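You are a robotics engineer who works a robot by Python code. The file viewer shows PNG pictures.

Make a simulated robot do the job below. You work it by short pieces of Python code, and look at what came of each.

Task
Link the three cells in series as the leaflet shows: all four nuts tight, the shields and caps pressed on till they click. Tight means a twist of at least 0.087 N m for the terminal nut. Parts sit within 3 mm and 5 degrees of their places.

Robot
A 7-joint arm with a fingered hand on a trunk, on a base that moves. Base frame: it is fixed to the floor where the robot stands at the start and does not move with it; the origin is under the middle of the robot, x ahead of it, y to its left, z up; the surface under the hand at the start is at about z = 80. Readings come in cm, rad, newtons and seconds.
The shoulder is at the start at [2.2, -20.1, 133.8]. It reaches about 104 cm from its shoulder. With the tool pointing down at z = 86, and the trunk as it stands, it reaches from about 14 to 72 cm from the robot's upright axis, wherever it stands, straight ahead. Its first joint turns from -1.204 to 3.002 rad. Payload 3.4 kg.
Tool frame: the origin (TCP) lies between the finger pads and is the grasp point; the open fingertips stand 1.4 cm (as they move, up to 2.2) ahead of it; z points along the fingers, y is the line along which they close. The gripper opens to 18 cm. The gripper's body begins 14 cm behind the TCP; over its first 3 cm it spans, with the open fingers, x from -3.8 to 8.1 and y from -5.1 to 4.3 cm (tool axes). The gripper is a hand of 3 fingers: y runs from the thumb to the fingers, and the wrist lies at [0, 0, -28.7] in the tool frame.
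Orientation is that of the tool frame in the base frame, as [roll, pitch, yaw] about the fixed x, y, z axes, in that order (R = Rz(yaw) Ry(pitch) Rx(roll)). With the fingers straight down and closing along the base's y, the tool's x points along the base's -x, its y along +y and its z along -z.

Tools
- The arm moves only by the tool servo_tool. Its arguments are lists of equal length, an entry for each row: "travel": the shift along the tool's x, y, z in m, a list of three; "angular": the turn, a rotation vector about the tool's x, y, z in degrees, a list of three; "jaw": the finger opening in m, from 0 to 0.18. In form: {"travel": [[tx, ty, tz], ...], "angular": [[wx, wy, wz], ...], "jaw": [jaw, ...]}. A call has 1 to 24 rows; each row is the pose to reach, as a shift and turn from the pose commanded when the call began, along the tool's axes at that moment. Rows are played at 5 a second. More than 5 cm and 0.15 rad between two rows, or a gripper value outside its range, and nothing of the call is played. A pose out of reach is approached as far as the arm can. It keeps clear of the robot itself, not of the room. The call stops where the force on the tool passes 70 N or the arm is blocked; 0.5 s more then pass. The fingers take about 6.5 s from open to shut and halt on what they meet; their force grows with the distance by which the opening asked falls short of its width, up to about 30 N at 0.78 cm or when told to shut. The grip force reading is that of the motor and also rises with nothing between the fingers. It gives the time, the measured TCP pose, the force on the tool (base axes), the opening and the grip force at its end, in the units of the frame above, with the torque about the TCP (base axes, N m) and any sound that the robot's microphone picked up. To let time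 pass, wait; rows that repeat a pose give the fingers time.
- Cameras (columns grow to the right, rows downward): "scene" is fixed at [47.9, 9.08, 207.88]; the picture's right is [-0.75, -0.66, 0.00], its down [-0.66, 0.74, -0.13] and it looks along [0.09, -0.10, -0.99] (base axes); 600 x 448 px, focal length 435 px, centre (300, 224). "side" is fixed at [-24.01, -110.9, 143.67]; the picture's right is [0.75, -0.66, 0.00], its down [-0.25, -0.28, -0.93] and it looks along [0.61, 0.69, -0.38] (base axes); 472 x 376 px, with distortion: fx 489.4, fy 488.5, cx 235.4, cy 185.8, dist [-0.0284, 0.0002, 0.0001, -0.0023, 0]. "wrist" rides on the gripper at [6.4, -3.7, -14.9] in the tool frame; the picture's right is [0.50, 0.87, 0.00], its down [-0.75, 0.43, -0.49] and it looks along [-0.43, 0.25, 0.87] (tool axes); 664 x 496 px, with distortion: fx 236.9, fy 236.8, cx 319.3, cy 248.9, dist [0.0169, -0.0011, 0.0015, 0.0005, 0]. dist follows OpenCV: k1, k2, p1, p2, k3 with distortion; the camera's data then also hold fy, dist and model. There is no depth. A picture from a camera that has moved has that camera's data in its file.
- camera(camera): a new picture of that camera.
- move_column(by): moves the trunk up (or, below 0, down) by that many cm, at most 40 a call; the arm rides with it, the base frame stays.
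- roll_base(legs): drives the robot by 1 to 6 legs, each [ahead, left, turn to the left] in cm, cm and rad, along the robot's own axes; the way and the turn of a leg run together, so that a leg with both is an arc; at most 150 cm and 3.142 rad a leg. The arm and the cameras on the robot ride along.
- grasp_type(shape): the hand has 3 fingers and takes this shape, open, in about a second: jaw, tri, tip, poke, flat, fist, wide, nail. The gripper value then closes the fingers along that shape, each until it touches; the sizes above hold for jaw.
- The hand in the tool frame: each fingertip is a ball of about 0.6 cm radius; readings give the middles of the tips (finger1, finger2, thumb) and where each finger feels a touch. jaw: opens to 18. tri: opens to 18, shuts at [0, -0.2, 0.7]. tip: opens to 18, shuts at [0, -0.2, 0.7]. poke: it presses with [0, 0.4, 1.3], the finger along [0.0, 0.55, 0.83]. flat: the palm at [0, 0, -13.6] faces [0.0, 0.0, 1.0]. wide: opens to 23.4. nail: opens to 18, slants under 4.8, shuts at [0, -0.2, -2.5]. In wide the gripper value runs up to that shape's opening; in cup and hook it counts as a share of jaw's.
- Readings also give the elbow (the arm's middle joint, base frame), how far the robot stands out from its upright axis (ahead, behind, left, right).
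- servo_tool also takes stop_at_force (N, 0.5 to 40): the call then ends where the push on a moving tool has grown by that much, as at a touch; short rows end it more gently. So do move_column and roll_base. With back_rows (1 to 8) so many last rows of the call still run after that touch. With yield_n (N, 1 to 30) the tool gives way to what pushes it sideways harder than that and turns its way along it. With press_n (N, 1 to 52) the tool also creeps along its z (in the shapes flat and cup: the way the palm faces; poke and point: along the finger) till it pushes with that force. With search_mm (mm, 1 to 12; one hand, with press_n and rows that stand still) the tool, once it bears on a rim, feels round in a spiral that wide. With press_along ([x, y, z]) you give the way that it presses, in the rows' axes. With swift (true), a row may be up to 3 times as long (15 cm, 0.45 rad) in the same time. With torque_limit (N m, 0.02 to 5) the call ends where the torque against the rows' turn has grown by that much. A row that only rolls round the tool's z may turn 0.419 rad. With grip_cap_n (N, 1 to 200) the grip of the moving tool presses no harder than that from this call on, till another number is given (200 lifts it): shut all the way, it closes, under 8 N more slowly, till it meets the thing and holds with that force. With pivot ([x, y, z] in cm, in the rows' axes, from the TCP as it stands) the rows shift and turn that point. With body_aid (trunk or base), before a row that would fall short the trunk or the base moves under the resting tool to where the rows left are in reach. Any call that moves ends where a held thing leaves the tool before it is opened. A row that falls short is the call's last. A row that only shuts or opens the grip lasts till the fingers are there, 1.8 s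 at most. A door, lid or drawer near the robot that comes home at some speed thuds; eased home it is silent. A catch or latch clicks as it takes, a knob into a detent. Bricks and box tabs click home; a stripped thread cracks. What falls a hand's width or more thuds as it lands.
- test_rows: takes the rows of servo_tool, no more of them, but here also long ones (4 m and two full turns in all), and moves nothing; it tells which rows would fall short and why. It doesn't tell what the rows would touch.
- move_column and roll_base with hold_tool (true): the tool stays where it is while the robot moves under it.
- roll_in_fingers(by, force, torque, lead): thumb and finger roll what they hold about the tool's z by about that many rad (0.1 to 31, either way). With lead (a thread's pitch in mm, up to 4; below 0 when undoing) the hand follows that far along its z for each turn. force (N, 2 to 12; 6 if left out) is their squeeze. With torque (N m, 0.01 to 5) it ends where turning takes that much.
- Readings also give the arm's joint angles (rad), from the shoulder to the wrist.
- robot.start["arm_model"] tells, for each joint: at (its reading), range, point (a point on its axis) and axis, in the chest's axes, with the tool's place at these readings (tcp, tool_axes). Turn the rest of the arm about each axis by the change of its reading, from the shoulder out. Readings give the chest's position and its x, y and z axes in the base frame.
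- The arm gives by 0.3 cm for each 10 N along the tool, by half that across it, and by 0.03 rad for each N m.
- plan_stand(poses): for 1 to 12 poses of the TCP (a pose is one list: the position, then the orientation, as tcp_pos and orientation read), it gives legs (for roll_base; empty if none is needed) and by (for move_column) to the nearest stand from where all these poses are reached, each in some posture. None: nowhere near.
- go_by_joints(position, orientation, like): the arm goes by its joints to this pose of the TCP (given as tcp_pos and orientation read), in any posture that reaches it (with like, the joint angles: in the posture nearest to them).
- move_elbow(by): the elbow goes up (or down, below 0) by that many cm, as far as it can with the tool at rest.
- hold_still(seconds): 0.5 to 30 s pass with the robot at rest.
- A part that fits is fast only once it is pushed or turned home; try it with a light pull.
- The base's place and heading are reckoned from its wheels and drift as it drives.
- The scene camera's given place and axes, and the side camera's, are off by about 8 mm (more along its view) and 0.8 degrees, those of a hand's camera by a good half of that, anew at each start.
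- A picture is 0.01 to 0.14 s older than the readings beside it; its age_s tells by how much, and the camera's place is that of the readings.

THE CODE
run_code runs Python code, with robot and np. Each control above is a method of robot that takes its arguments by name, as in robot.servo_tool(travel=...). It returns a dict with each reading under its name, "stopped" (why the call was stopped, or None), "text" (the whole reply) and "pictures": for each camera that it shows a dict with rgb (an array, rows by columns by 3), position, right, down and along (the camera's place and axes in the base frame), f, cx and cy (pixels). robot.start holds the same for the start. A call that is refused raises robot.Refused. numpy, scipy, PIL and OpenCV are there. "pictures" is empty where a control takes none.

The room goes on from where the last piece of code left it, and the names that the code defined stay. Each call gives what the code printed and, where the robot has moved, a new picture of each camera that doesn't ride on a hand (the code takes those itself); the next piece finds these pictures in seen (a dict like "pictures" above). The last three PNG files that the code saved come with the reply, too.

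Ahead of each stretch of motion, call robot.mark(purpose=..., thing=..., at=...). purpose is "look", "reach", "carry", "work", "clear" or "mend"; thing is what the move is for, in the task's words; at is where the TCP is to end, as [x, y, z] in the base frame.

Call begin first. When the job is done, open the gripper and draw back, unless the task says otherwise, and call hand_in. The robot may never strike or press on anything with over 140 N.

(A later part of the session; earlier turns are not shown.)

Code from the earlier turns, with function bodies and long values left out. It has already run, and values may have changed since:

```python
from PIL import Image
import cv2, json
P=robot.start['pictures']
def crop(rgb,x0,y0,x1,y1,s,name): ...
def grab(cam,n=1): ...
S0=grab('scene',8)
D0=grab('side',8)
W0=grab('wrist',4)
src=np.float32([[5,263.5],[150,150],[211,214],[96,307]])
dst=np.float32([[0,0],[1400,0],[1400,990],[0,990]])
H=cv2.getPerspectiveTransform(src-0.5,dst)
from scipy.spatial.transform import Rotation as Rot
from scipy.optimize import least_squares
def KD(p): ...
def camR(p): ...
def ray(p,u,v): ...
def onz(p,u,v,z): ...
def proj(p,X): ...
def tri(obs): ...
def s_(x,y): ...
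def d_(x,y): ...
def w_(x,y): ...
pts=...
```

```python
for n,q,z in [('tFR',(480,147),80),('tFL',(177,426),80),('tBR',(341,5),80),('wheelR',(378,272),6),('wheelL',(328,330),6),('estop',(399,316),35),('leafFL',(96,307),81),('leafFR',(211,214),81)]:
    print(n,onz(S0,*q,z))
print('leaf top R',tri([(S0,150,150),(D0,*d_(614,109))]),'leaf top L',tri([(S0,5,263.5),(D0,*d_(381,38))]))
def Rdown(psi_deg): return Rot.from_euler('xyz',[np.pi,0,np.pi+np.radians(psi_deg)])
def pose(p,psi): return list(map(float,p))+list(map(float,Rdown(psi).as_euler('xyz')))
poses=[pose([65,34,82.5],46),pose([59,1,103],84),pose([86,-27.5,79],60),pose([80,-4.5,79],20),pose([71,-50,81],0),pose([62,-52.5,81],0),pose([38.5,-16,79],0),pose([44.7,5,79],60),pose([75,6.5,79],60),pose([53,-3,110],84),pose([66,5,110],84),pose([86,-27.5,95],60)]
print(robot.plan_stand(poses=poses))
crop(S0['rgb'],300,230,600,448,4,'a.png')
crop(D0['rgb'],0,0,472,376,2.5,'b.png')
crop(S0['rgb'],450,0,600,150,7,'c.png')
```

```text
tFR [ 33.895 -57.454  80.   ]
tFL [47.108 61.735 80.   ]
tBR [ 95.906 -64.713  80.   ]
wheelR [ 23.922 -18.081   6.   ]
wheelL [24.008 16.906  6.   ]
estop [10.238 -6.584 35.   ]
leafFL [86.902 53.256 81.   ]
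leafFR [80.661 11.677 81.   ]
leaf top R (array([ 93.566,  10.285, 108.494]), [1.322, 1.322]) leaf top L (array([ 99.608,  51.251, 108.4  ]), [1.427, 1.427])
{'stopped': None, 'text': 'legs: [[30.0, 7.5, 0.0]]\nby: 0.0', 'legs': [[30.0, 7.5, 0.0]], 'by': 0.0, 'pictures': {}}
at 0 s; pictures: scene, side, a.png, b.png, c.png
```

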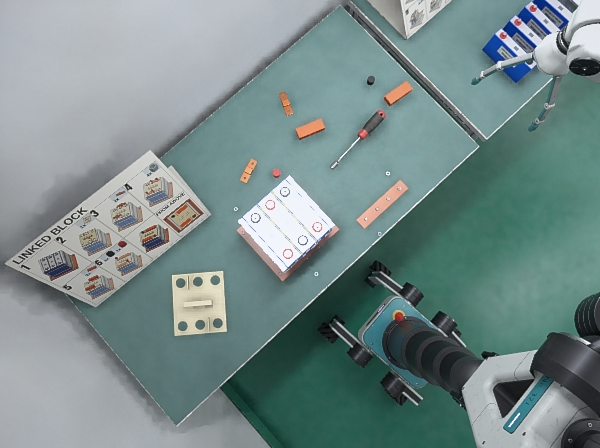

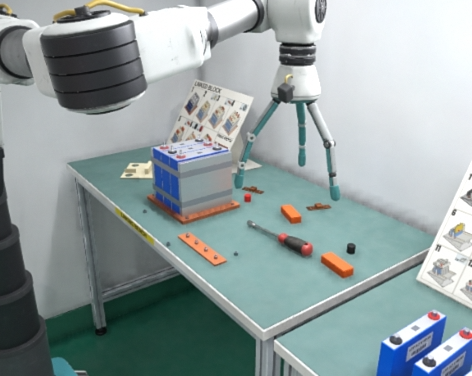

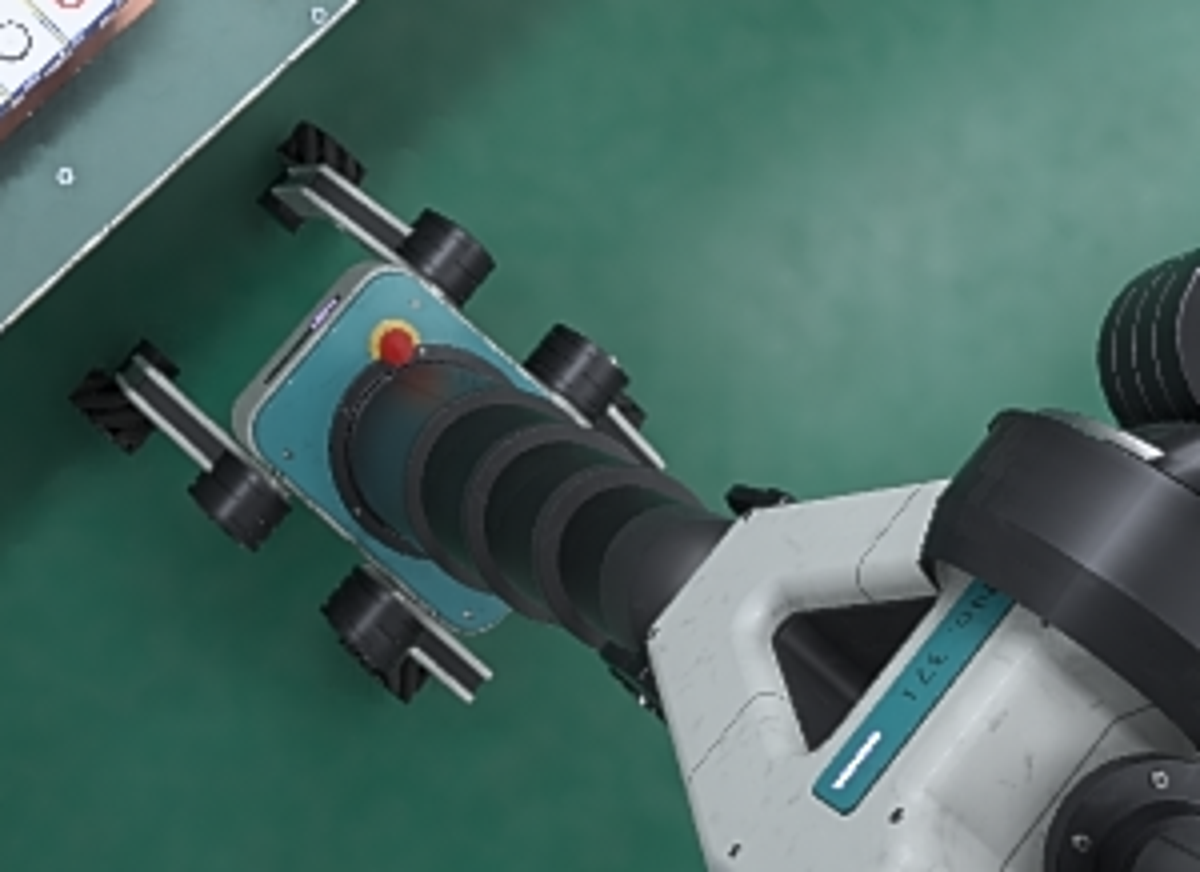

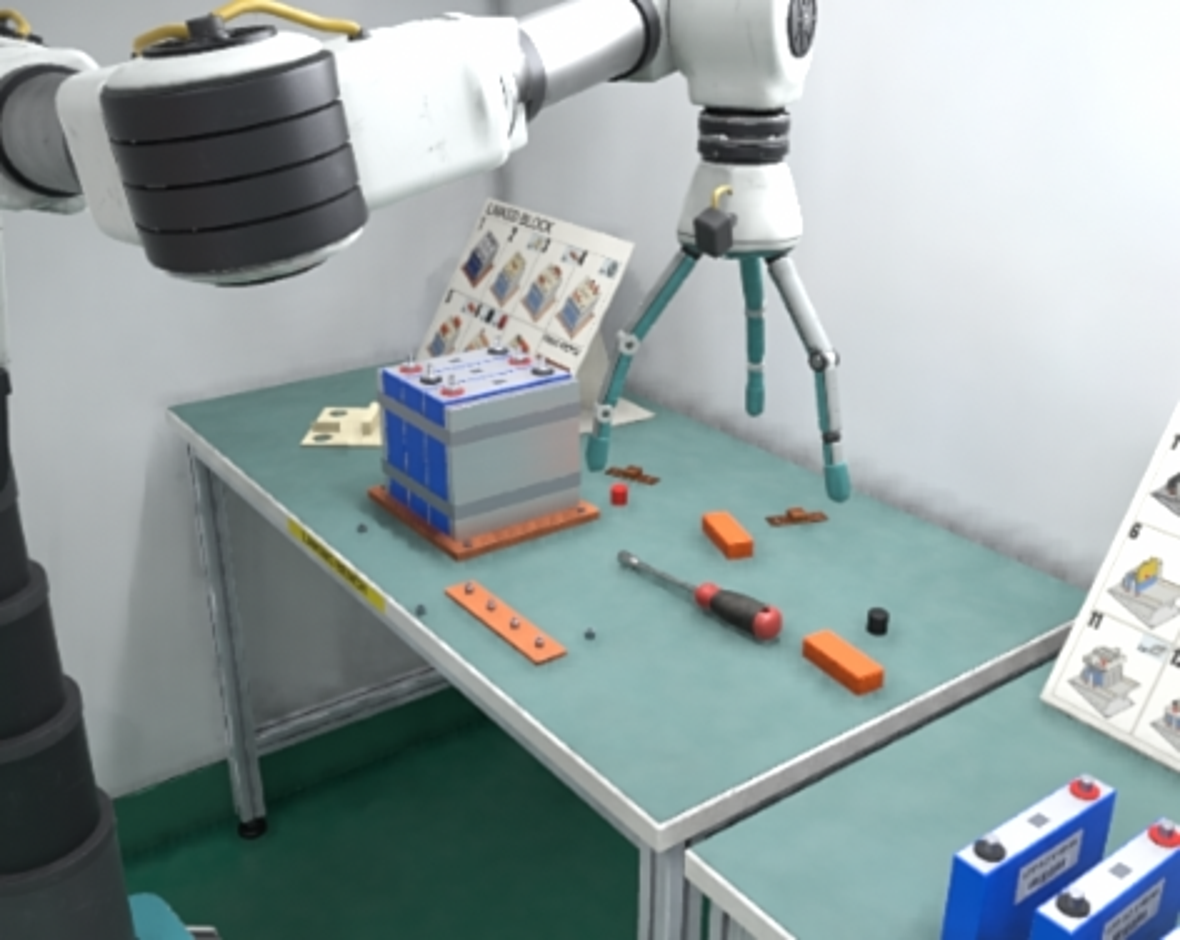

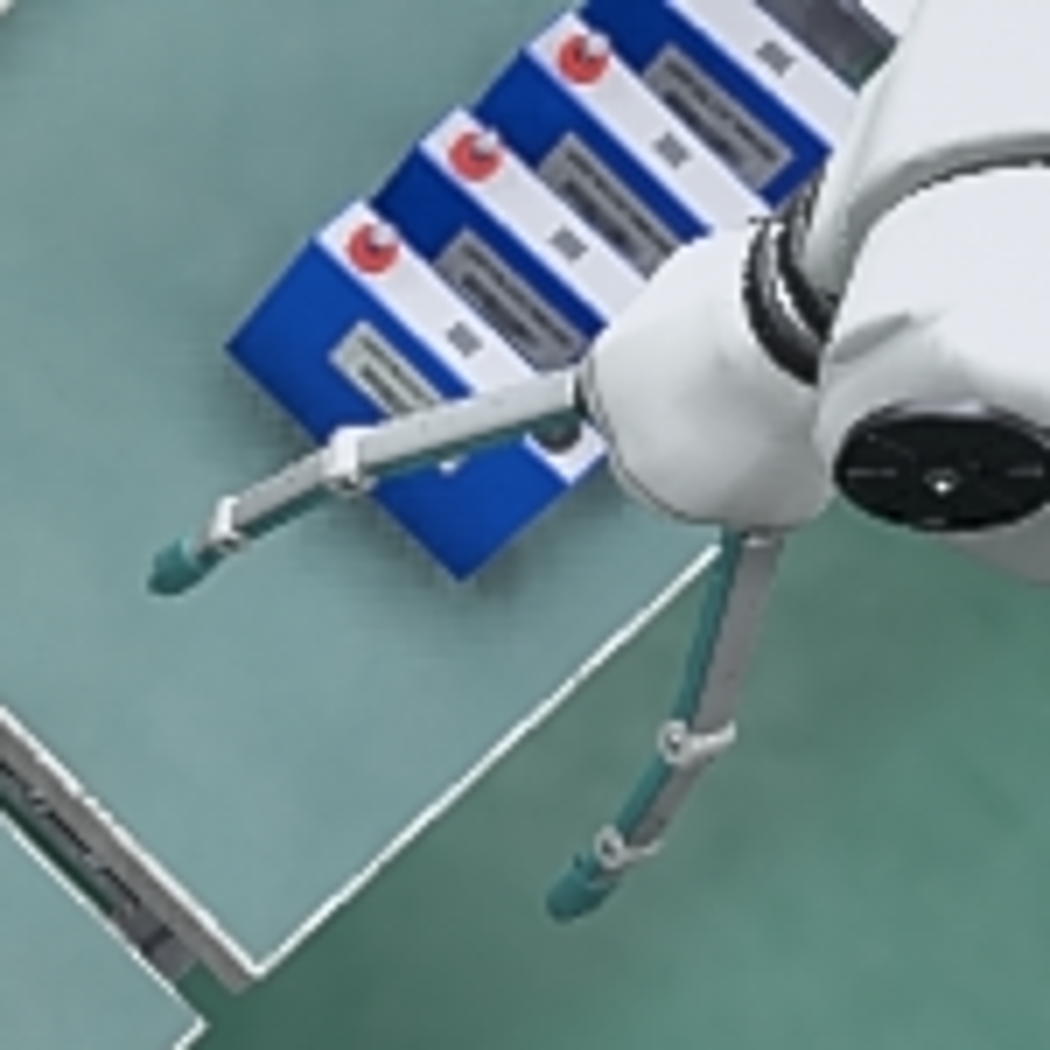

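```python
AM=robot.start['arm_model']
def fk(q):
    Rm=np.eye(3); t=np.zeros(3); pts=[]
    for i in range(7):
        a=np.array(AM['axis'][i]); a/=np.linalg.norm(a); p=np.array(AM['point'][i])
        pts.append(Rm@p+t)
        Ri=Rot.from_rotvec(a*(q[i]-AM['at'][i])).as_matrix()
        t=Rm@(p-Ri@p)+t; Rm=Rm@Ri
    return Rm@np.array(AM['tcp'])+t, Rm@np.array(AM['tool_axes']).T, np.array(pts)
lo,hi=np.array(AM['range']).T
def ik(p,Rm,chest,head=0,q0=None):
    Rc=Rot.from_euler('z',head).as_matrix()
    pc=Rc.T@(np.array(p)-chest); Rt=Rc.T@Rm
    q0=np.array(AM['at'] if q0 is None else q0)
    def f(q):
        a,b,_=fk(q); return np.r_[a-pc,30*Rot.from_matrix(b.T@Rt).as_rotvec(),0.05*(q-q0)]
    s=least_squares(f,np.clip(q0,lo+1e-3,hi-1e-3),bounds=(lo,hi)); return s.x,np.linalg.norm(s.fun[:6])
for ch in ([22,5,133.8],[24,6,133.8],[22,6,126]):
    print(ch)
    for ps in poses:
        q,e=ik(ps[:3],Rot.from_euler('xyz',ps[3:]).as_matrix(),np.array(ch,float)); print('  ',ps[:3],q,round(e,2))
for ps in poses: print(ps[:3],robot.plan_stand(poses=[ps])['text'].replace('\n',' '))
```

```text
[22, 5, 133.8]
   [65.0, 34.0, 82.5] [ 1.075 -0.264 -1.664  1.265  1.102 -1.466 -0.798] 0.0
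   [59.0, 1.0, 103.0] [ 1.305  0.656 -1.383  2.428  1.45  -1.737 -1.295] 0.0
   [86.0, -27.5, 79.0] [ 1.093  0.684 -1.468  1.195  1.301 -1.248 -2.083] 0.0
   [80.0, -4.5, 79.0] [ 1.03   0.489 -1.48   1.51   1.106 -1.374 -0.876] 0.0
   [71.0, -50.0, 81.0] [ 0.92   1.211 -1.36   1.469  1.387 -1.15  -1.299] 0.0
   [62.0, -52.5, 81.0] [ 0.866  1.431 -1.447  1.688  1.397 -1.013 -1.272] 0.0
   [38.5, -16.0, 79.0] [ 1.194  1.1   -2.566  2.513  0.259 -1.115  0.289] 1.31
   [44.7, 5.0, 79.0] [ 0.703  0.543 -1.764  2.346  0.596 -1.656 -0.786] 0.0
   [75.0, 6.5, 79.0] [ 1.054  0.341 -1.587  1.583  1.079 -1.39  -1.328] 0.0
   [53.0, -3.0, 110.0] [ 2.875 -0.04  -2.542  2.513  2.85  -0.397 -2.176] 0.0
   [66.0, 5.0, 110.0] [ 1.46   0.51  -1.315  2.166  1.604 -1.785 -1.39 ] 0.0
   [86.0, -27.5, 95.0] [ 1.27   0.814 -1.376  1.448  1.376 -1.517 -1.999] 0.0
[24, 6, 133.8]
   [65.0, 34.0, 82.5] [ 1.054 -0.22  -1.664  1.371  1.072 -1.494 -0.741] 0.0
   [59.0, 1.0, 103.0] [ 1.294  0.69  -1.38   2.496  1.452 -1.741 -1.262] 0.0
   [86.0, -27.5, 79.0] [ 1.072  0.75  -1.463  1.292  1.285 -1.245 -2.051] 0.0
   [80.0, -4.5, 79.0] [ 1.005  0.542 -1.474  1.598  1.083 -1.383 -0.843] 0.0
   [71.0, -50.0, 81.0] [ 0.903  1.262 -1.371  1.513  1.396 -1.123 -1.302] 0.0
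   [62.0, -52.5, 81.0] [ 0.863  1.475 -1.476  1.714  1.405 -0.978 -1.287] 0.0
   [38.5, -16.0, 79.0] [ 1.124  1.159 -2.566  2.513  0.173 -1.108  0.272] 1.7
   [44.7, 5.0, 79.0] [ 0.667  0.57  -1.787  2.386  0.542 -1.671 -0.771] 0.0
   [75.0, 6.5, 79.0] [ 1.034  0.389 -1.587  1.669  1.052 -1.404 -1.29 ] 0.0
   [53.0, -3.0, 110.0] [ 2.874 -0.022 -2.541  2.513  2.862 -0.442 -2.191] 1.55
   [66.0, 5.0, 110.0] [ 1.455  0.546 -1.306  2.239  1.621 -1.786 -1.351] 0.0
   [86.0, -27.5, 95.0] [ 1.25   0.876 -1.365  1.532  1.375 -1.517 -1.978] 0.0
[22, 6, 126]
   [65.0, 34.0, 82.5] [ 1.188 -0.21  -1.591  1.436  1.193 -1.574 -0.726] 0.0
   [59.0, 1.0, 103.0] [ 1.457  0.673 -1.261  2.429  1.695 -1.788 -1.28 ] 0.0
   [86.0, -27.5, 79.0] [ 1.174  0.773 -1.422  1.339  1.331 -1.377 -2.051] 0.0
   [80.0, -4.5, 79.0] [ 1.121  0.562 -1.435  1.654  1.189 -1.489 -0.839] 0.0
   [71.0, -50.0, 81.0] [ 1.021  1.298 -1.323  1.565  1.432 -1.287 -1.304] 0.0
   [62.0, -52.5, 81.0] [ 0.985  1.528 -1.41   1.776  1.462 -1.161 -1.304] 0.0
   [38.5, -16.0, 79.0] [-0.464 -0.401 -0.023  2.513 -0.454 -2.007 -1.93 ] 3.26
   [44.7, 5.0, 79.0] [ 0.472  0.5   -1.407  2.513  0.611 -2.007 -0.924] 0.0
   [75.0, 6.5, 79.0] [ 1.147  0.406 -1.529  1.733  1.169 -1.504 -1.287] 0.0
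   [53.0, -3.0, 110.0] [ 2.897  0.393 -2.378  2.513  2.513 -0.821 -1.843] 0.0
   [66.0, 5.0, 110.0] [ 1.589  0.515 -1.223  2.127  1.78  -1.857 -1.391] 0.0
   [86.0, -27.5, 95.0] [ 1.368  0.842 -1.327  1.478  1.434 -1.646 -2.004] 0.0
[65.0, 34.0, 82.5] legs: [[22.5, 15.0, 0.0]] by: 0.0
[59.0, 1.0, 103.0] legs: [] by: 0.0
[86.0, -27.5, 79.0] legs: [[22.5, 0.0, 0.0]] by: -20.0
[80.0, -4.5, 79.0] legs: [[15.0, 7.5, 0.0]] by: -20.0
[71.0, -50.0, 81.0] legs: [[15.0, -7.5, 0.0]] by: -10.0
[62.0, -52.5, 81.0] legs: [[15.0, 0.0, 0.0]] by: 0.0
[38.5, -16.0, 79.0] legs: [] by: 0.0
[44.7, 5.0, 79.0] legs: [] by: 0.0
[75.0, 6.5, 79.0] legs: [[22.5, 7.5, 0.0]] by: 0.0
[53.0, -3.0, 110.0] legs: [] by: 0.0
[66.0, 5.0, 110.0] legs: [[7.5, 7.5, 0.0]] by: 0.0
[86.0, -27.5, 95.0] legs: [[22.5, -7.5, 0.0]] by: -10.0
at 0 s; pictures: scene, side
```

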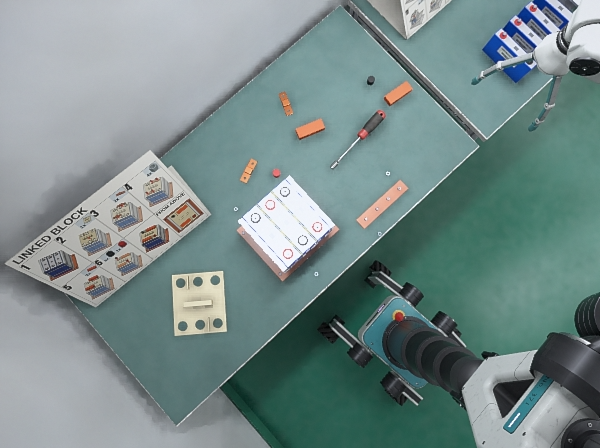

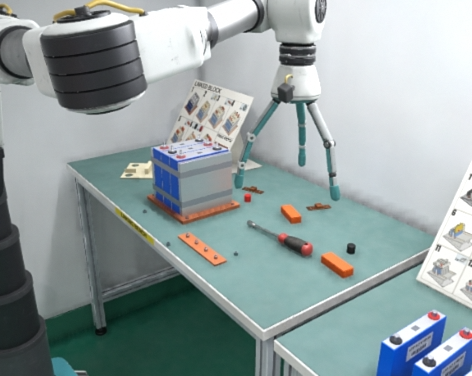

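```python
q=np.array(AM['at'])
for q4 in [0.04,0.3,0.5,0.7,0.9,1.1,1.3,1.6,2.0,2.3,2.4,2.51]:
    qq=q.copy();qq[3]=q4; a,b,pt=fk(qq); print(q4,round(np.linalg.norm(pt[5]-pt[1]),1),end='; ')
print()
T={'plate':[65,34,82],'l2':[86,-27.5,80],'l1':[80,-4.5,80],'blk':[71,-50,81],'Tn':[52.7,-3.3,101],'Tn2':[52.7,-3.3,106],'peg4':[44.3,-16.7,80],'peg1':[42.9,-30,80],'peg4u':[47,-14,95],'nutB':[38.5,-16,79]}
for x,y,h,z in [(18,2,0,133.8),(19,2,0,133.8),(20,1,0,133.8),(16,2,0.15,133.8),(15,0,0.25,133.8),(12,8,0,133.8),(8,8,0,133.8),(22,8,0,133.8)]:
    sh=np.array([x+0.36,y-1.07,z])+Rot.from_euler('z',h).apply([1.83,-19.3,0.1])
    print((x,y,h,z),{k:round(float(np.linalg.norm(np.array(v)+[0,0,28.7]-sh)),1) for k,v in T.items()})
    print('     plate q',ik(T['plate'],Rdown(46).as_matrix(),np.array([x+0.36,y-1.07,z]),h))
```

```text
0.04 74.6; 0.3 75.4; 0.5 75.3; 0.7 74.3; 0.9 72.7; 1.1 70.3; 1.3 67.2; 1.6 61.3; 2.0 51.3; 2.3 42.5; 2.4 39.3; 2.51 35.7; 
(18, 2, 0, 133.8) {'plate': 72.7, 'l2': 71.1, 'l1': 66.4, 'blk': 64.6, 'Tn': 36.1, 'Tn2': 35.8, 'peg4': 34.9, 'peg1': 35.9, 'peg4u': 29.0, 'nutB': 32.1}
     plate q (array([ 1.106, -0.401, -1.686,  0.984,  1.169, -1.375, -0.928]), np.float64(0.9181095106076634))
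(19, 2, 0, 133.8) {'plate': 72.1, 'l2': 70.1, 'l1': 65.5, 'blk': 63.8, 'Tn': 35.2, 'Tn2': 34.9, 'peg4': 34.2, 'peg1': 35.2, 'peg4u': 28.1, 'nutB': 31.5}
     plate q (array([ 1.098, -0.401, -1.685,  1.005,  1.158, -1.388, -0.908]), np.float64(0.6504853028044927))
(20, 1, 0, 133.8) {'plate': 72.2, 'l2': 69.1, 'l1': 64.8, 'blk': 62.5, 'Tn': 34.7, 'Tn2': 34.5, 'peg4': 33.6, 'peg1': 34.3, 'peg4u': 27.4, 'nutB': 31.0}
     plate q (array([ 1.088, -0.401, -1.685,  1.035,  1.141, -1.39 , -0.878]), np.float64(1.0722277218397869))
(16, 2, 0.15, 133.8) {'plate': 71.8, 'l2': 70.3, 'l1': 65.5, 'blk': 64.1, 'Tn': 35.1, 'Tn2': 34.9, 'peg4': 34.3, 'peg1': 35.5, 'peg4u': 28.1, 'nutB': 31.5}
     plate q (array([ 1.135, -0.288, -1.635,  0.961,  1.192, -1.382, -0.927]), np.float64(0.0005269170205758851))
(15, 0, 0.25, 133.8) {'plate': 72.4, 'l2': 69.4, 'l1': 65.0, 'blk': 62.7, 'Tn': 35.0, 'Tn2': 34.7, 'peg4': 33.8, 'peg1': 34.5, 'peg4u': 27.6, 'nutB': 31.2}
     plate q (array([ 1.152, -0.241, -1.613,  0.914,  1.211, -1.369, -0.924]), np.float64(0.0005735409259280388))
(12, 8, 0, 133.8) {'plate': 72.6, 'l2': 77.6, 'l1': 70.9, 'blk': 72.3, 'Tn': 39.8, 'Tn2': 39.6, 'peg4': 39.5, 'peg1': 42.1, 'peg4u': 34.4, 'nutB': 35.9}
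     plate q (array([ 1.141, -0.342, -1.655,  0.894,  1.214, -1.367, -1.085]), np.float64(0.0006431776451341769))
(8, 8, 0, 133.8) {'plate': 75.4, 'l2': 81.3, 'l1': 74.6, 'blk': 75.5, 'Tn': 43.7, 'Tn2': 43.5, 'peg4': 42.6, 'peg1': 44.9, 'peg4u': 38.2, 'nutB': 38.7}
     plate q (array([ 1.183, -0.401, -1.699,  0.706,  1.311, -1.297, -1.21 ]), np.float64(0.8925709011327204))
(22, 8, 0, 133.8) {'plate': 66.0, 'l2': 68.4, 'l1': 61.7, 'blk': 64.8, 'Tn': 30.2, 'Tn2': 29.9, 'peg4': 32.5, 'peg1': 36.0, 'peg4u': 25.0, 'nutB': 30.1}
     plate q (array([ 1.058, -0.206, -1.66 ,  1.343,  1.078, -1.478, -0.78 ]), np.float64(0.00027343357712336094))
at 0 s; pictures: none, as the robot has not moved
```

```python
import pickle, time
from scipy.spatial.transform import Slerp
from scipy.interpolate import PchipInterpolator, CubicSpline
ST=dict(robot.start); VIEWS={}
def upd(r,show=True):
    global ST
    if 'tcp_pos' in r: ST={k:v for k,v in r.items()}
    if show: print('\n'.join(l for l in r['text'].split('\n') if not l.startswith(('stands out','chest axes','trunk travel'))))
    return r
def curP(): return np.array(ST['tcp_pos'],float)
def curR(): return Rot.from_euler('xyz',ST['orientation'])
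def curpsi():
    y=curR().as_matrix()[:,1]; return np.degrees(np.arctan2(-y[0],y[1]))
def view(name,n=4,fixed=False):
    p=grab('wrist',n); p['tcp']=curP(); p['R']=curR().as_matrix(); p['tips']=np.array(ST['fingertips']); p['q']=ST['joint angles']; VIEWS[name]=p
    if fixed: p['scene']=grab('scene',4); p['side']=grab('side',4)
    return p
W0.update(tcp=curP(),R=curR().as_matrix(),tips=np.array(ST['fingertips'])); VIEWS['w0']=W0
robot.mark(purpose='reach',thing='cover plate',at=[59.6,-45.8,111.1])
upd(robot.roll_base(legs=[[11.2,1.3,0.2]]))
p=view('w1',fixed=True); crop(p['rgb'],0,0,664,496,2,'a.png')
```

```text
time: 1.5
tcp_pos: [59.75, -45.87, 111.0]
orientation: [3.14, -0.004, -2.938]
ft_force: [0.2, -0.1, -0.4]
torque: [0.0, -0.02, 0.03]
gripper_width: 18.0
grasp_force: 0.1
shape: jaw
fingertips: [[8.29, 4.82, 0.75], [-8.25, 4.81, 0.76], [-0.01, -9.68, 0.62]]
joint angles: [1.29, 1.677, -1.133, 2.002, 1.658, -1.7, -1.236]
elbow: [24.25, -54.73, 135.84]
robot x, y, heading: [10.53, 2.49, 0.202]
chest position: [11.6, 1.79, 133.8]
at 2 s; pictures: scene, side, a.png
```

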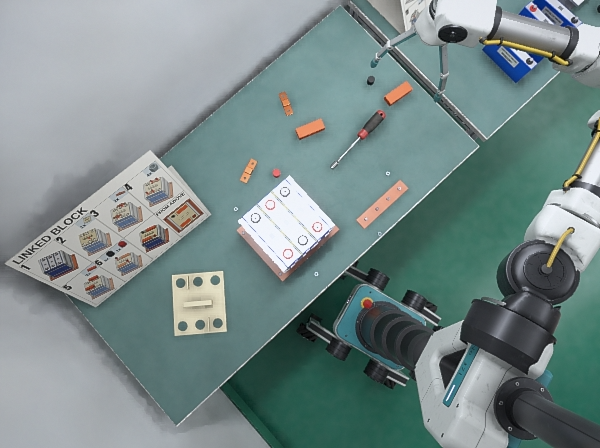

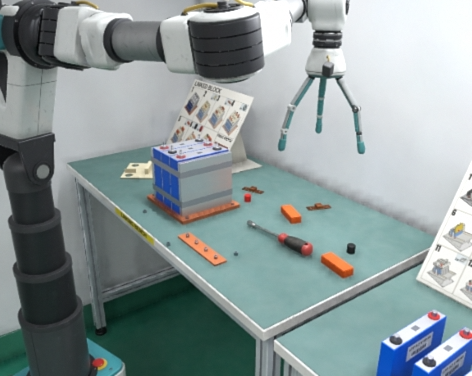

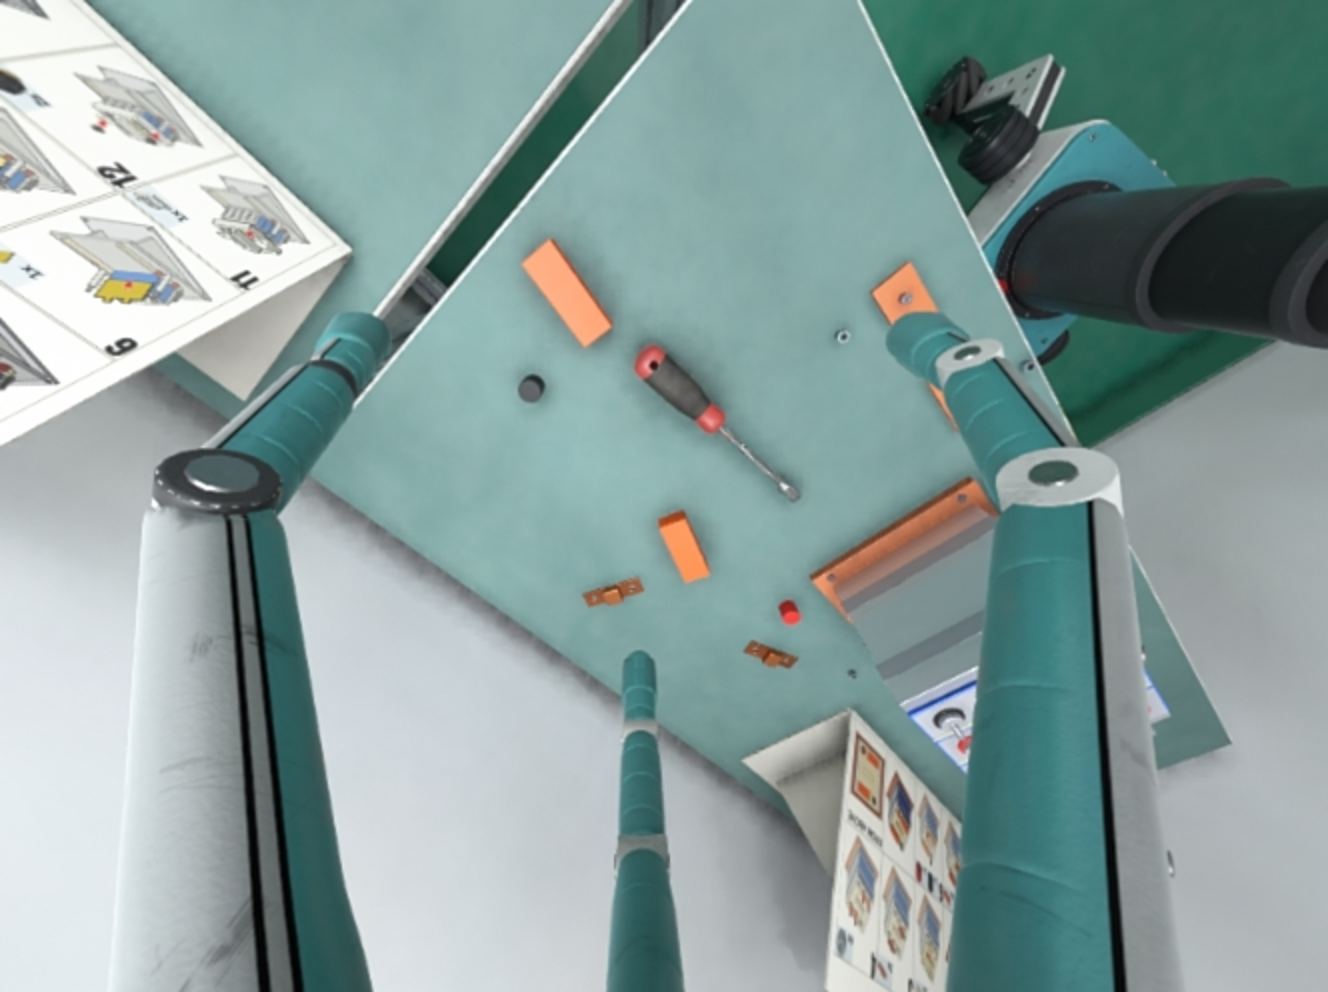

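```python
JAW=[18.0]
def rows_from(Ps,Rs,Js):
    R0=curR(); p0=curP()
    tr=[list(map(float,R0.inv().apply(np.array(p)-p0)/100)) for p in Ps]
    an=[]; prev=np.zeros(3)
    for r in Rs:
        v=(R0.inv()*r).as_rotvec(); n=np.linalg.norm(v)
        if n>1e-6:
            alt=v*(1-2*np.pi/n)
            if np.linalg.norm(alt-prev)<np.linalg.norm(v-prev): v=alt
        prev=v; an.append(list(map(float,np.degrees(v))))
    return dict(travel=tr,angular=an,jaw=[float(np.clip(j/100,0,0.18)) for j in Js])
def plan(way,psi=None,jaw=None,R=None,step=4.0,astep=0.12,n=None,rspan=(0,1),jspan=(0,1),rad=3.0):
    pts=[curP()]+[np.array(w,float) for w in way]
    # round the corners
    dense=[pts[0]]
    for i in range(1,len(pts)-1):
        a,b,c=pts[i-1],pts[i],pts[i+1]; la=np.linalg.norm(b-a); lc=np.linalg.norm(c-b)
        s=b+(a-b)/la*min(rad,la/2); e=b+(c-b)/lc*min(rad,lc/2)
        for t in np.linspace(0,1,12): dense.append((1-t)**2*s+2*t*(1-t)*b+t*t*e)
    dense.append(pts[-1]); dense=np.array(dense)
    sl=np.r_[0,np.cumsum(np.linalg.norm(np.diff(dense,axis=0),axis=1)+1e-9)]; L=sl[-1]
    R0=curR(); R1=R if R is not None else (Rdown(psi) if psi is not None else R0)
    dv=(R0.inv()*R1).as_rotvec(); j0=JAW[0]; j1=j0 if jaw is None else jaw
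    def make(n):
        v=np.minimum(1,np.minimum(np.arange(n)+1,n-np.arange(n))/2.5); u=np.cumsum(v)/v.sum()
        Ps=np.array([[np.interp(x*L,sl,dense[:,k]) for k in range(3)] for x in u])
        ur=np.clip((u-rspan[0])/(rspan[1]-rspan[0]),0,1); uj=np.clip((u-jspan[0])/(jspan[1]-jspan[0]),0,1)
        ok=np.max(np.diff(np.r_[0,u]))*L<=step and np.max(np.diff(np.r_[0,ur]))*np.linalg.norm(dv)<=astep
        return ok,Ps,[R0*Rot.from_rotvec(dv*x) for x in ur],j0+(j1-j0)*uj
    if n is None:
        for n in range(1,25):
            if make(n)[0]: break
    return make(n)[1:]
def go(way,psi=None,jaw=None,test=False,show=True,opts={},**kw):
    Ps,Rs,Js=plan(way,psi,jaw,**kw); rows=rows_from(Ps,Rs,Js)
    if test: print(len(Ps),'rows:',robot.test_rows(**rows)['text']); return
    r=robot.servo_tool(**rows,**opts); JAW[0]=Js[-1]
    if r['stopped']: print('STOPPED',r['stopped'])
    return upd(r,show)
go([[61,-21,109],[62,2,108],[64.5,30,102],[65,34,95]],46,5,test=True)
robot.mark(purpose='reach',thing='cover plate',at=[65,34,82])
go([[61,-21,109]],24,14)
p=view('w2',fixed=True); crop(p['rgb'],0,0,664,496,2,'a.png')
```

```text
23 rows: every row is in reach
fingertips at the last pose, as now bent (base frame): [[55.6, 31.4, 94.4], [67.2, 43.4, 94.4], [71.8, 27.4, 94.4]]
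time: 4.4
tcp_pos: [61.09, -21.09, 109.12]
orientation: [-3.135, -0.001, -2.724]
ft_force: [-0.4, 0.1, -0.9]
torque: [0.04, 0.01, -0.02]
gripper_width: 13.93
grasp_force: 0.1
shape: jaw
fingertips: [[6.55, 3.83, 0.74], [-6.43, 3.77, 0.73], [0.02, -7.68, 0.7]]
joint angles: [1.326, 1.26, -1.152, 2.257, 1.618, -1.766, -0.801]
elbow: [38.42, -48.62, 131.36]
joints allow a turn about the tool's z of: [3.84, -2.094]
robot x, y, heading: [10.51, 2.51, 0.202]
chest position: [11.63, 1.9, 133.61]
at 4 s; pictures: scene, side, a.png
```

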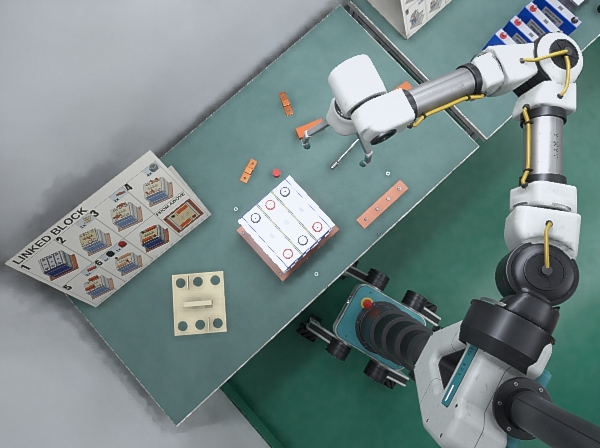

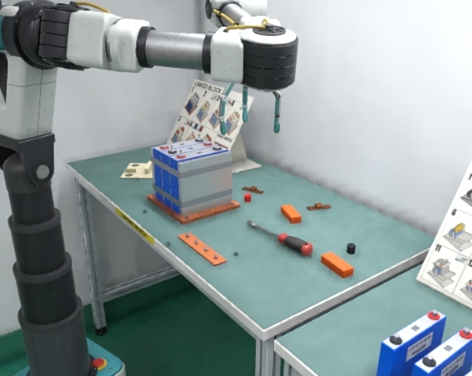

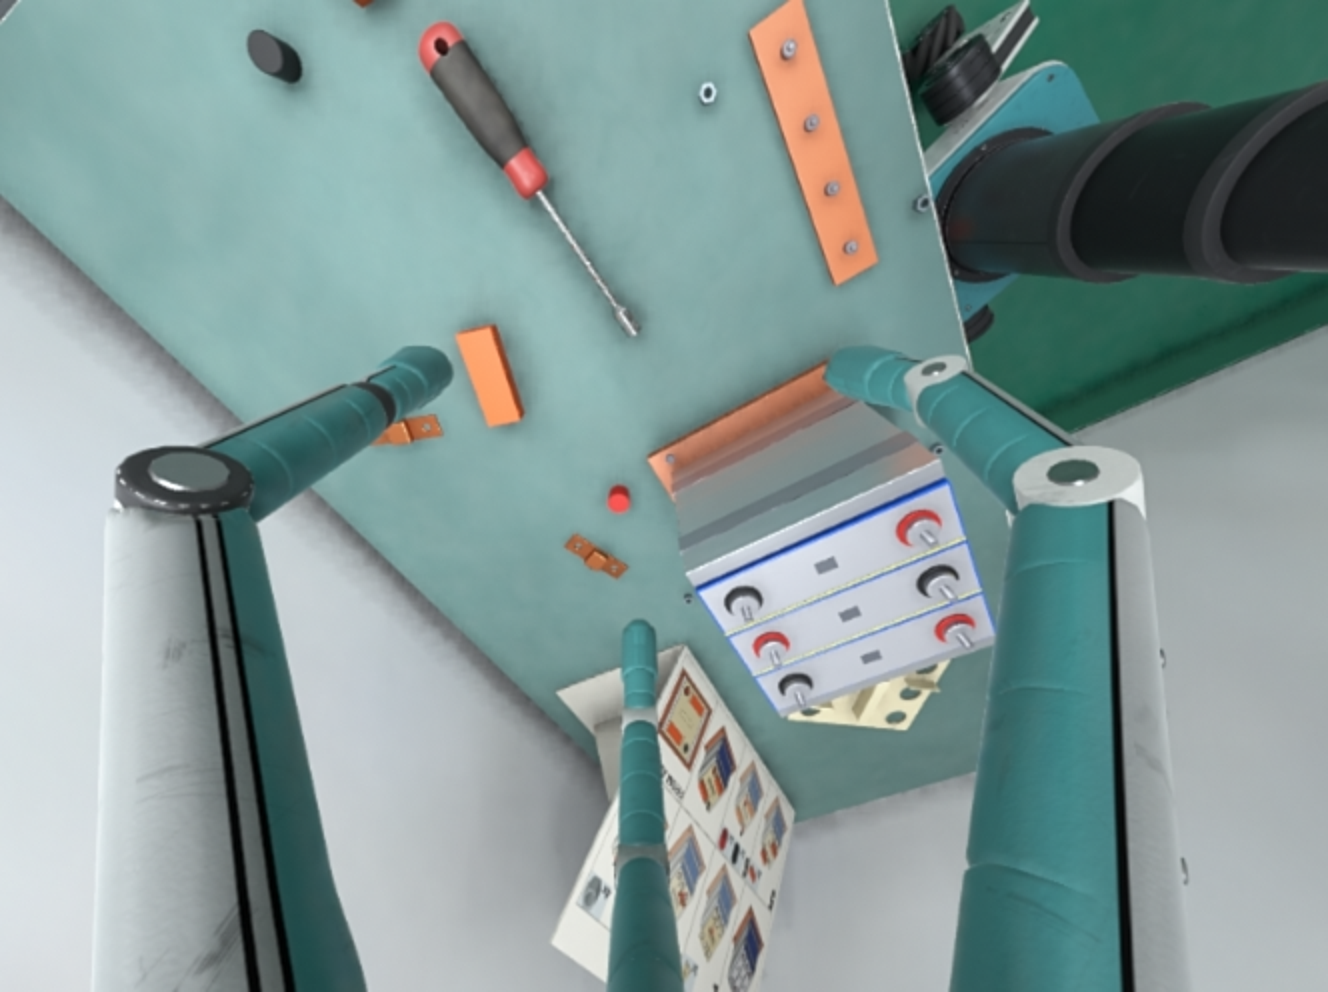

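```python
crop(VIEWS['w2']['rgb'],330,0,490,150,7,'b.png')
go([[60,1,107]],35,10.5)
p=view('w3',fixed=True); crop(p['rgb'],0,0,664,496,2,'a.png')
```

```text
time: 6.4
tcp_pos: [59.84, 1.38, 107.08]
orientation: [3.141, 0.0, -2.53]
ft_force: [-0.6, 0.5, -0.5]
torque: [-0.01, 0.0, 0.02]
gripper_width: 10.57
grasp_force: 0.2
shape: jaw
fingertips: [[5.18, 2.84, 0.77], [-5.1, 2.96, 0.85], [-0.01, -5.85, 0.76]]
joint angles: [1.405, 0.731, -1.312, 2.178, 1.546, -1.765, -0.553]
elbow: [51.63, -33.39, 129.45]
joints allow a turn about the tool's z of: [3.491, -2.443]
robot x, y, heading: [10.51, 2.51, 0.202]
chest position: [11.7, 2.12, 133.78]
at 6 s; pictures: scene, side, b.png, a.png
```

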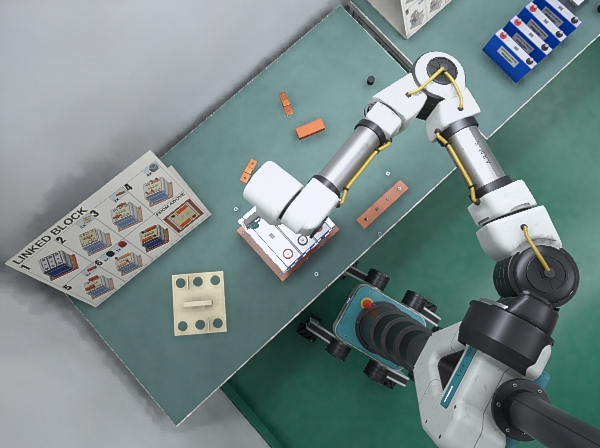

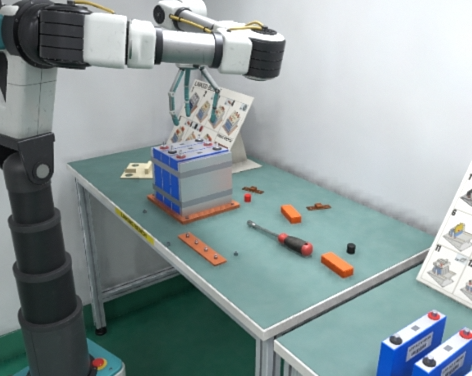

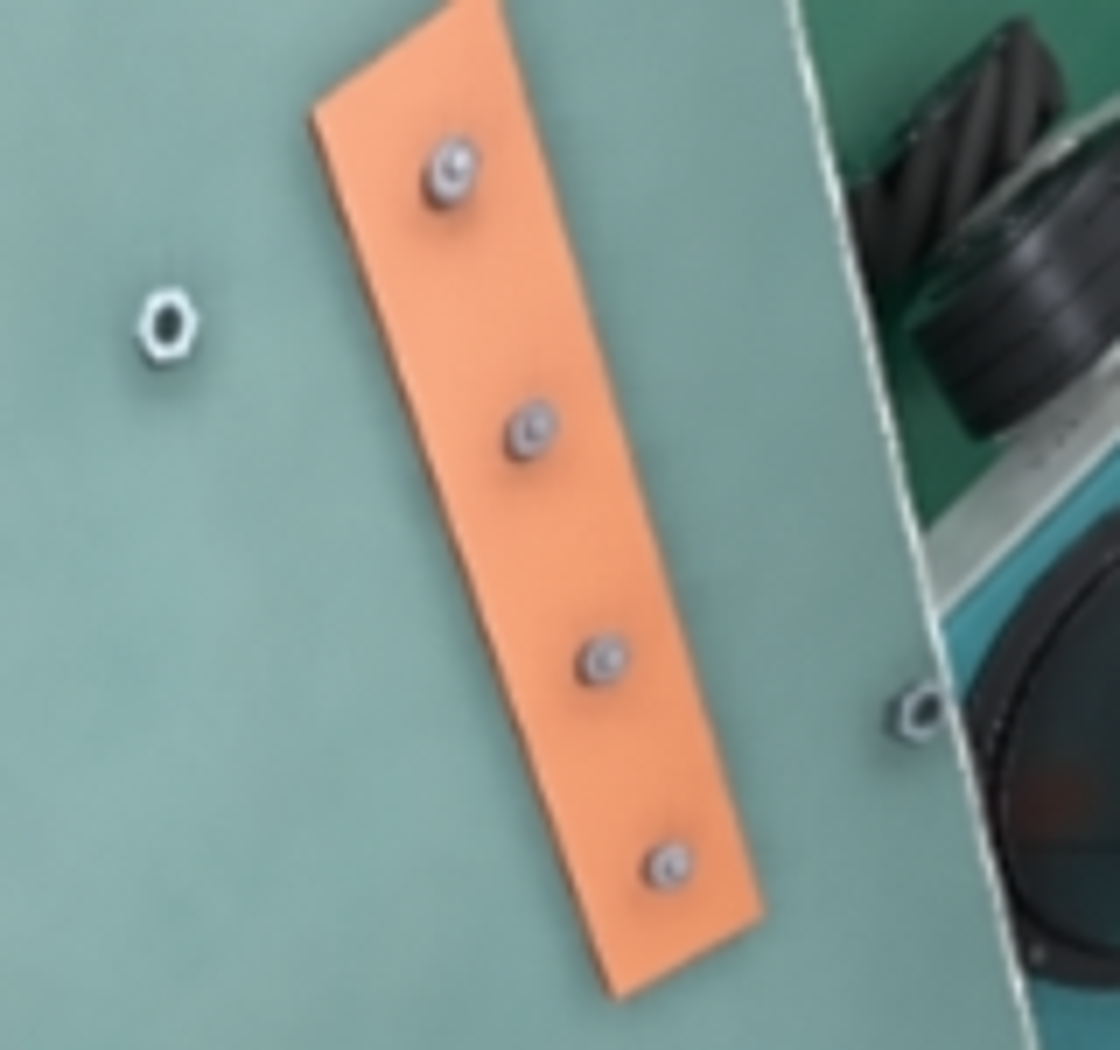

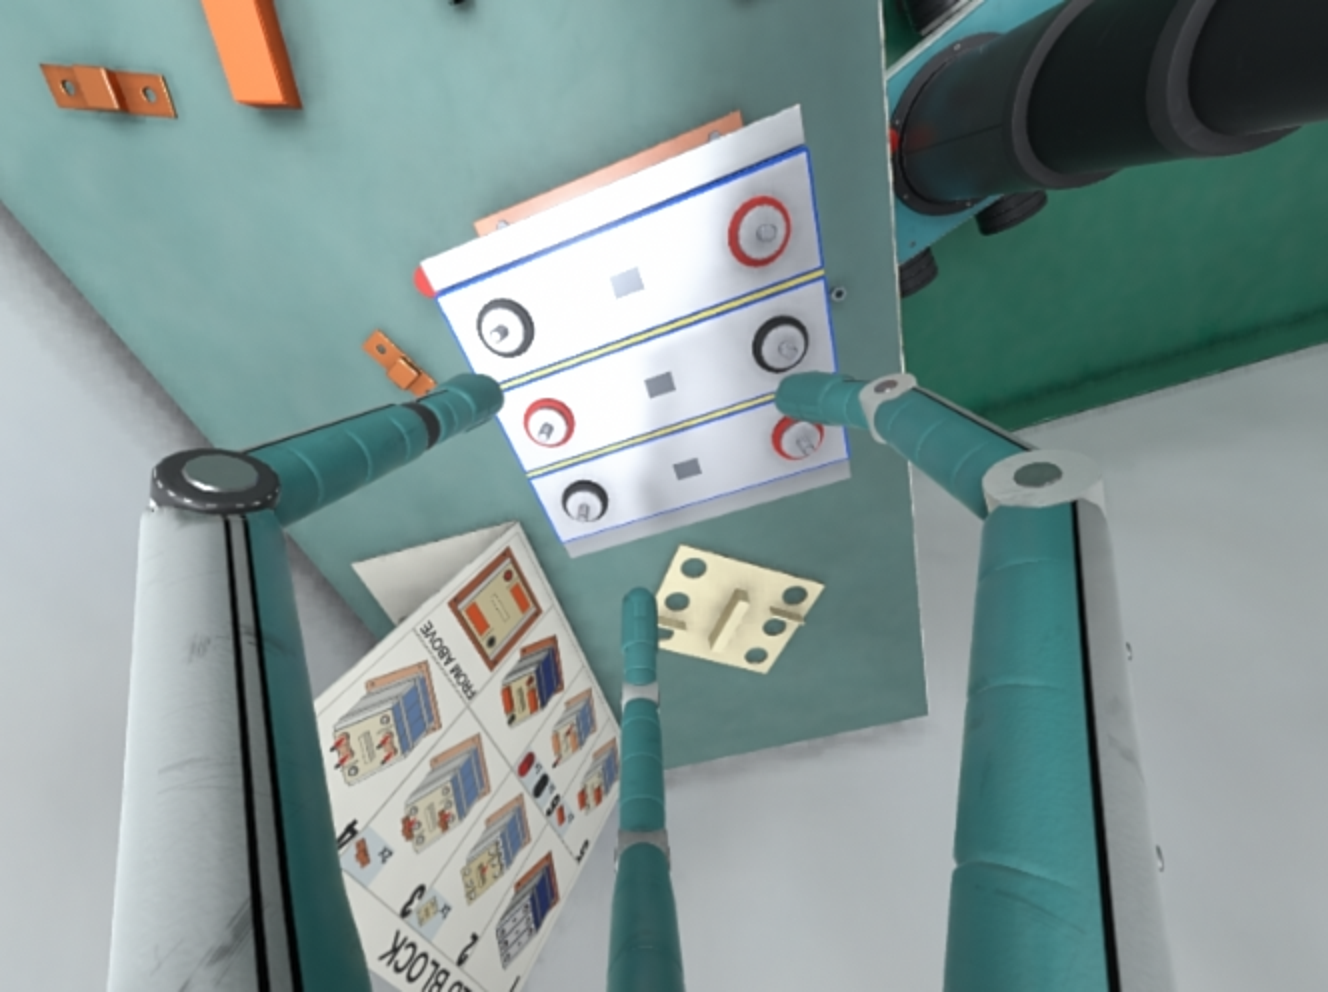

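```python
for k,p in VIEWS.items():
    print(k,p['R'].T@(p['position']-p['tcp']),Rot.from_matrix(p['R'].T@camR(p)).as_rotvec())
go([[62.5,18,107],[64.5,32,98]],46,7,rad=8)
p=view('w4',fixed=True); crop(p['rgb'],0,0,664,496,2,'a.png')
print(p['R'].T@(p['position']-p['tcp']),Rot.from_matrix(p['R'].T@camR(p)).as_rotvec())
```

```text
w0 [  6.351  -3.676 -14.9  ] [-0.463 -0.269  1.025]
w1 [  6.385  -3.807 -14.881] [-0.467 -0.271  1.023]
w2 [  6.426  -3.698 -14.87 ] [-0.468 -0.269  1.024]
w3 [  6.392  -3.741 -14.732] [-0.466 -0.267  1.021]
time: 9.6
tcp_pos: [64.28, 31.86, 98.15]
orientation: [3.135, 0.009, -2.344]
ft_force: [-0.2, -0.3, -0.7]
torque: [0.02, 0.01, 0.01]
gripper_width: 6.99
grasp_force: 0.1
shape: jaw
fingertips: [[3.55, 2.14, 0.71], [-3.53, 1.94, 0.62], [0.01, -4.08, 0.73]]
joint angles: [1.381, -0.07, -1.485, 1.274, 1.351, -1.597, -0.838]
elbow: [52.55, -3.4, 126.68]
joints allow a turn about the tool's z of: [4.189, -2.094]
robot x, y, heading: [10.51, 2.51, 0.202]
chest position: [11.71, 2.48, 133.65]
[  6.242  -3.79  -15.042] [-0.466 -0.268  1.022]
at 10 s; pictures: scene, side, a.png
```

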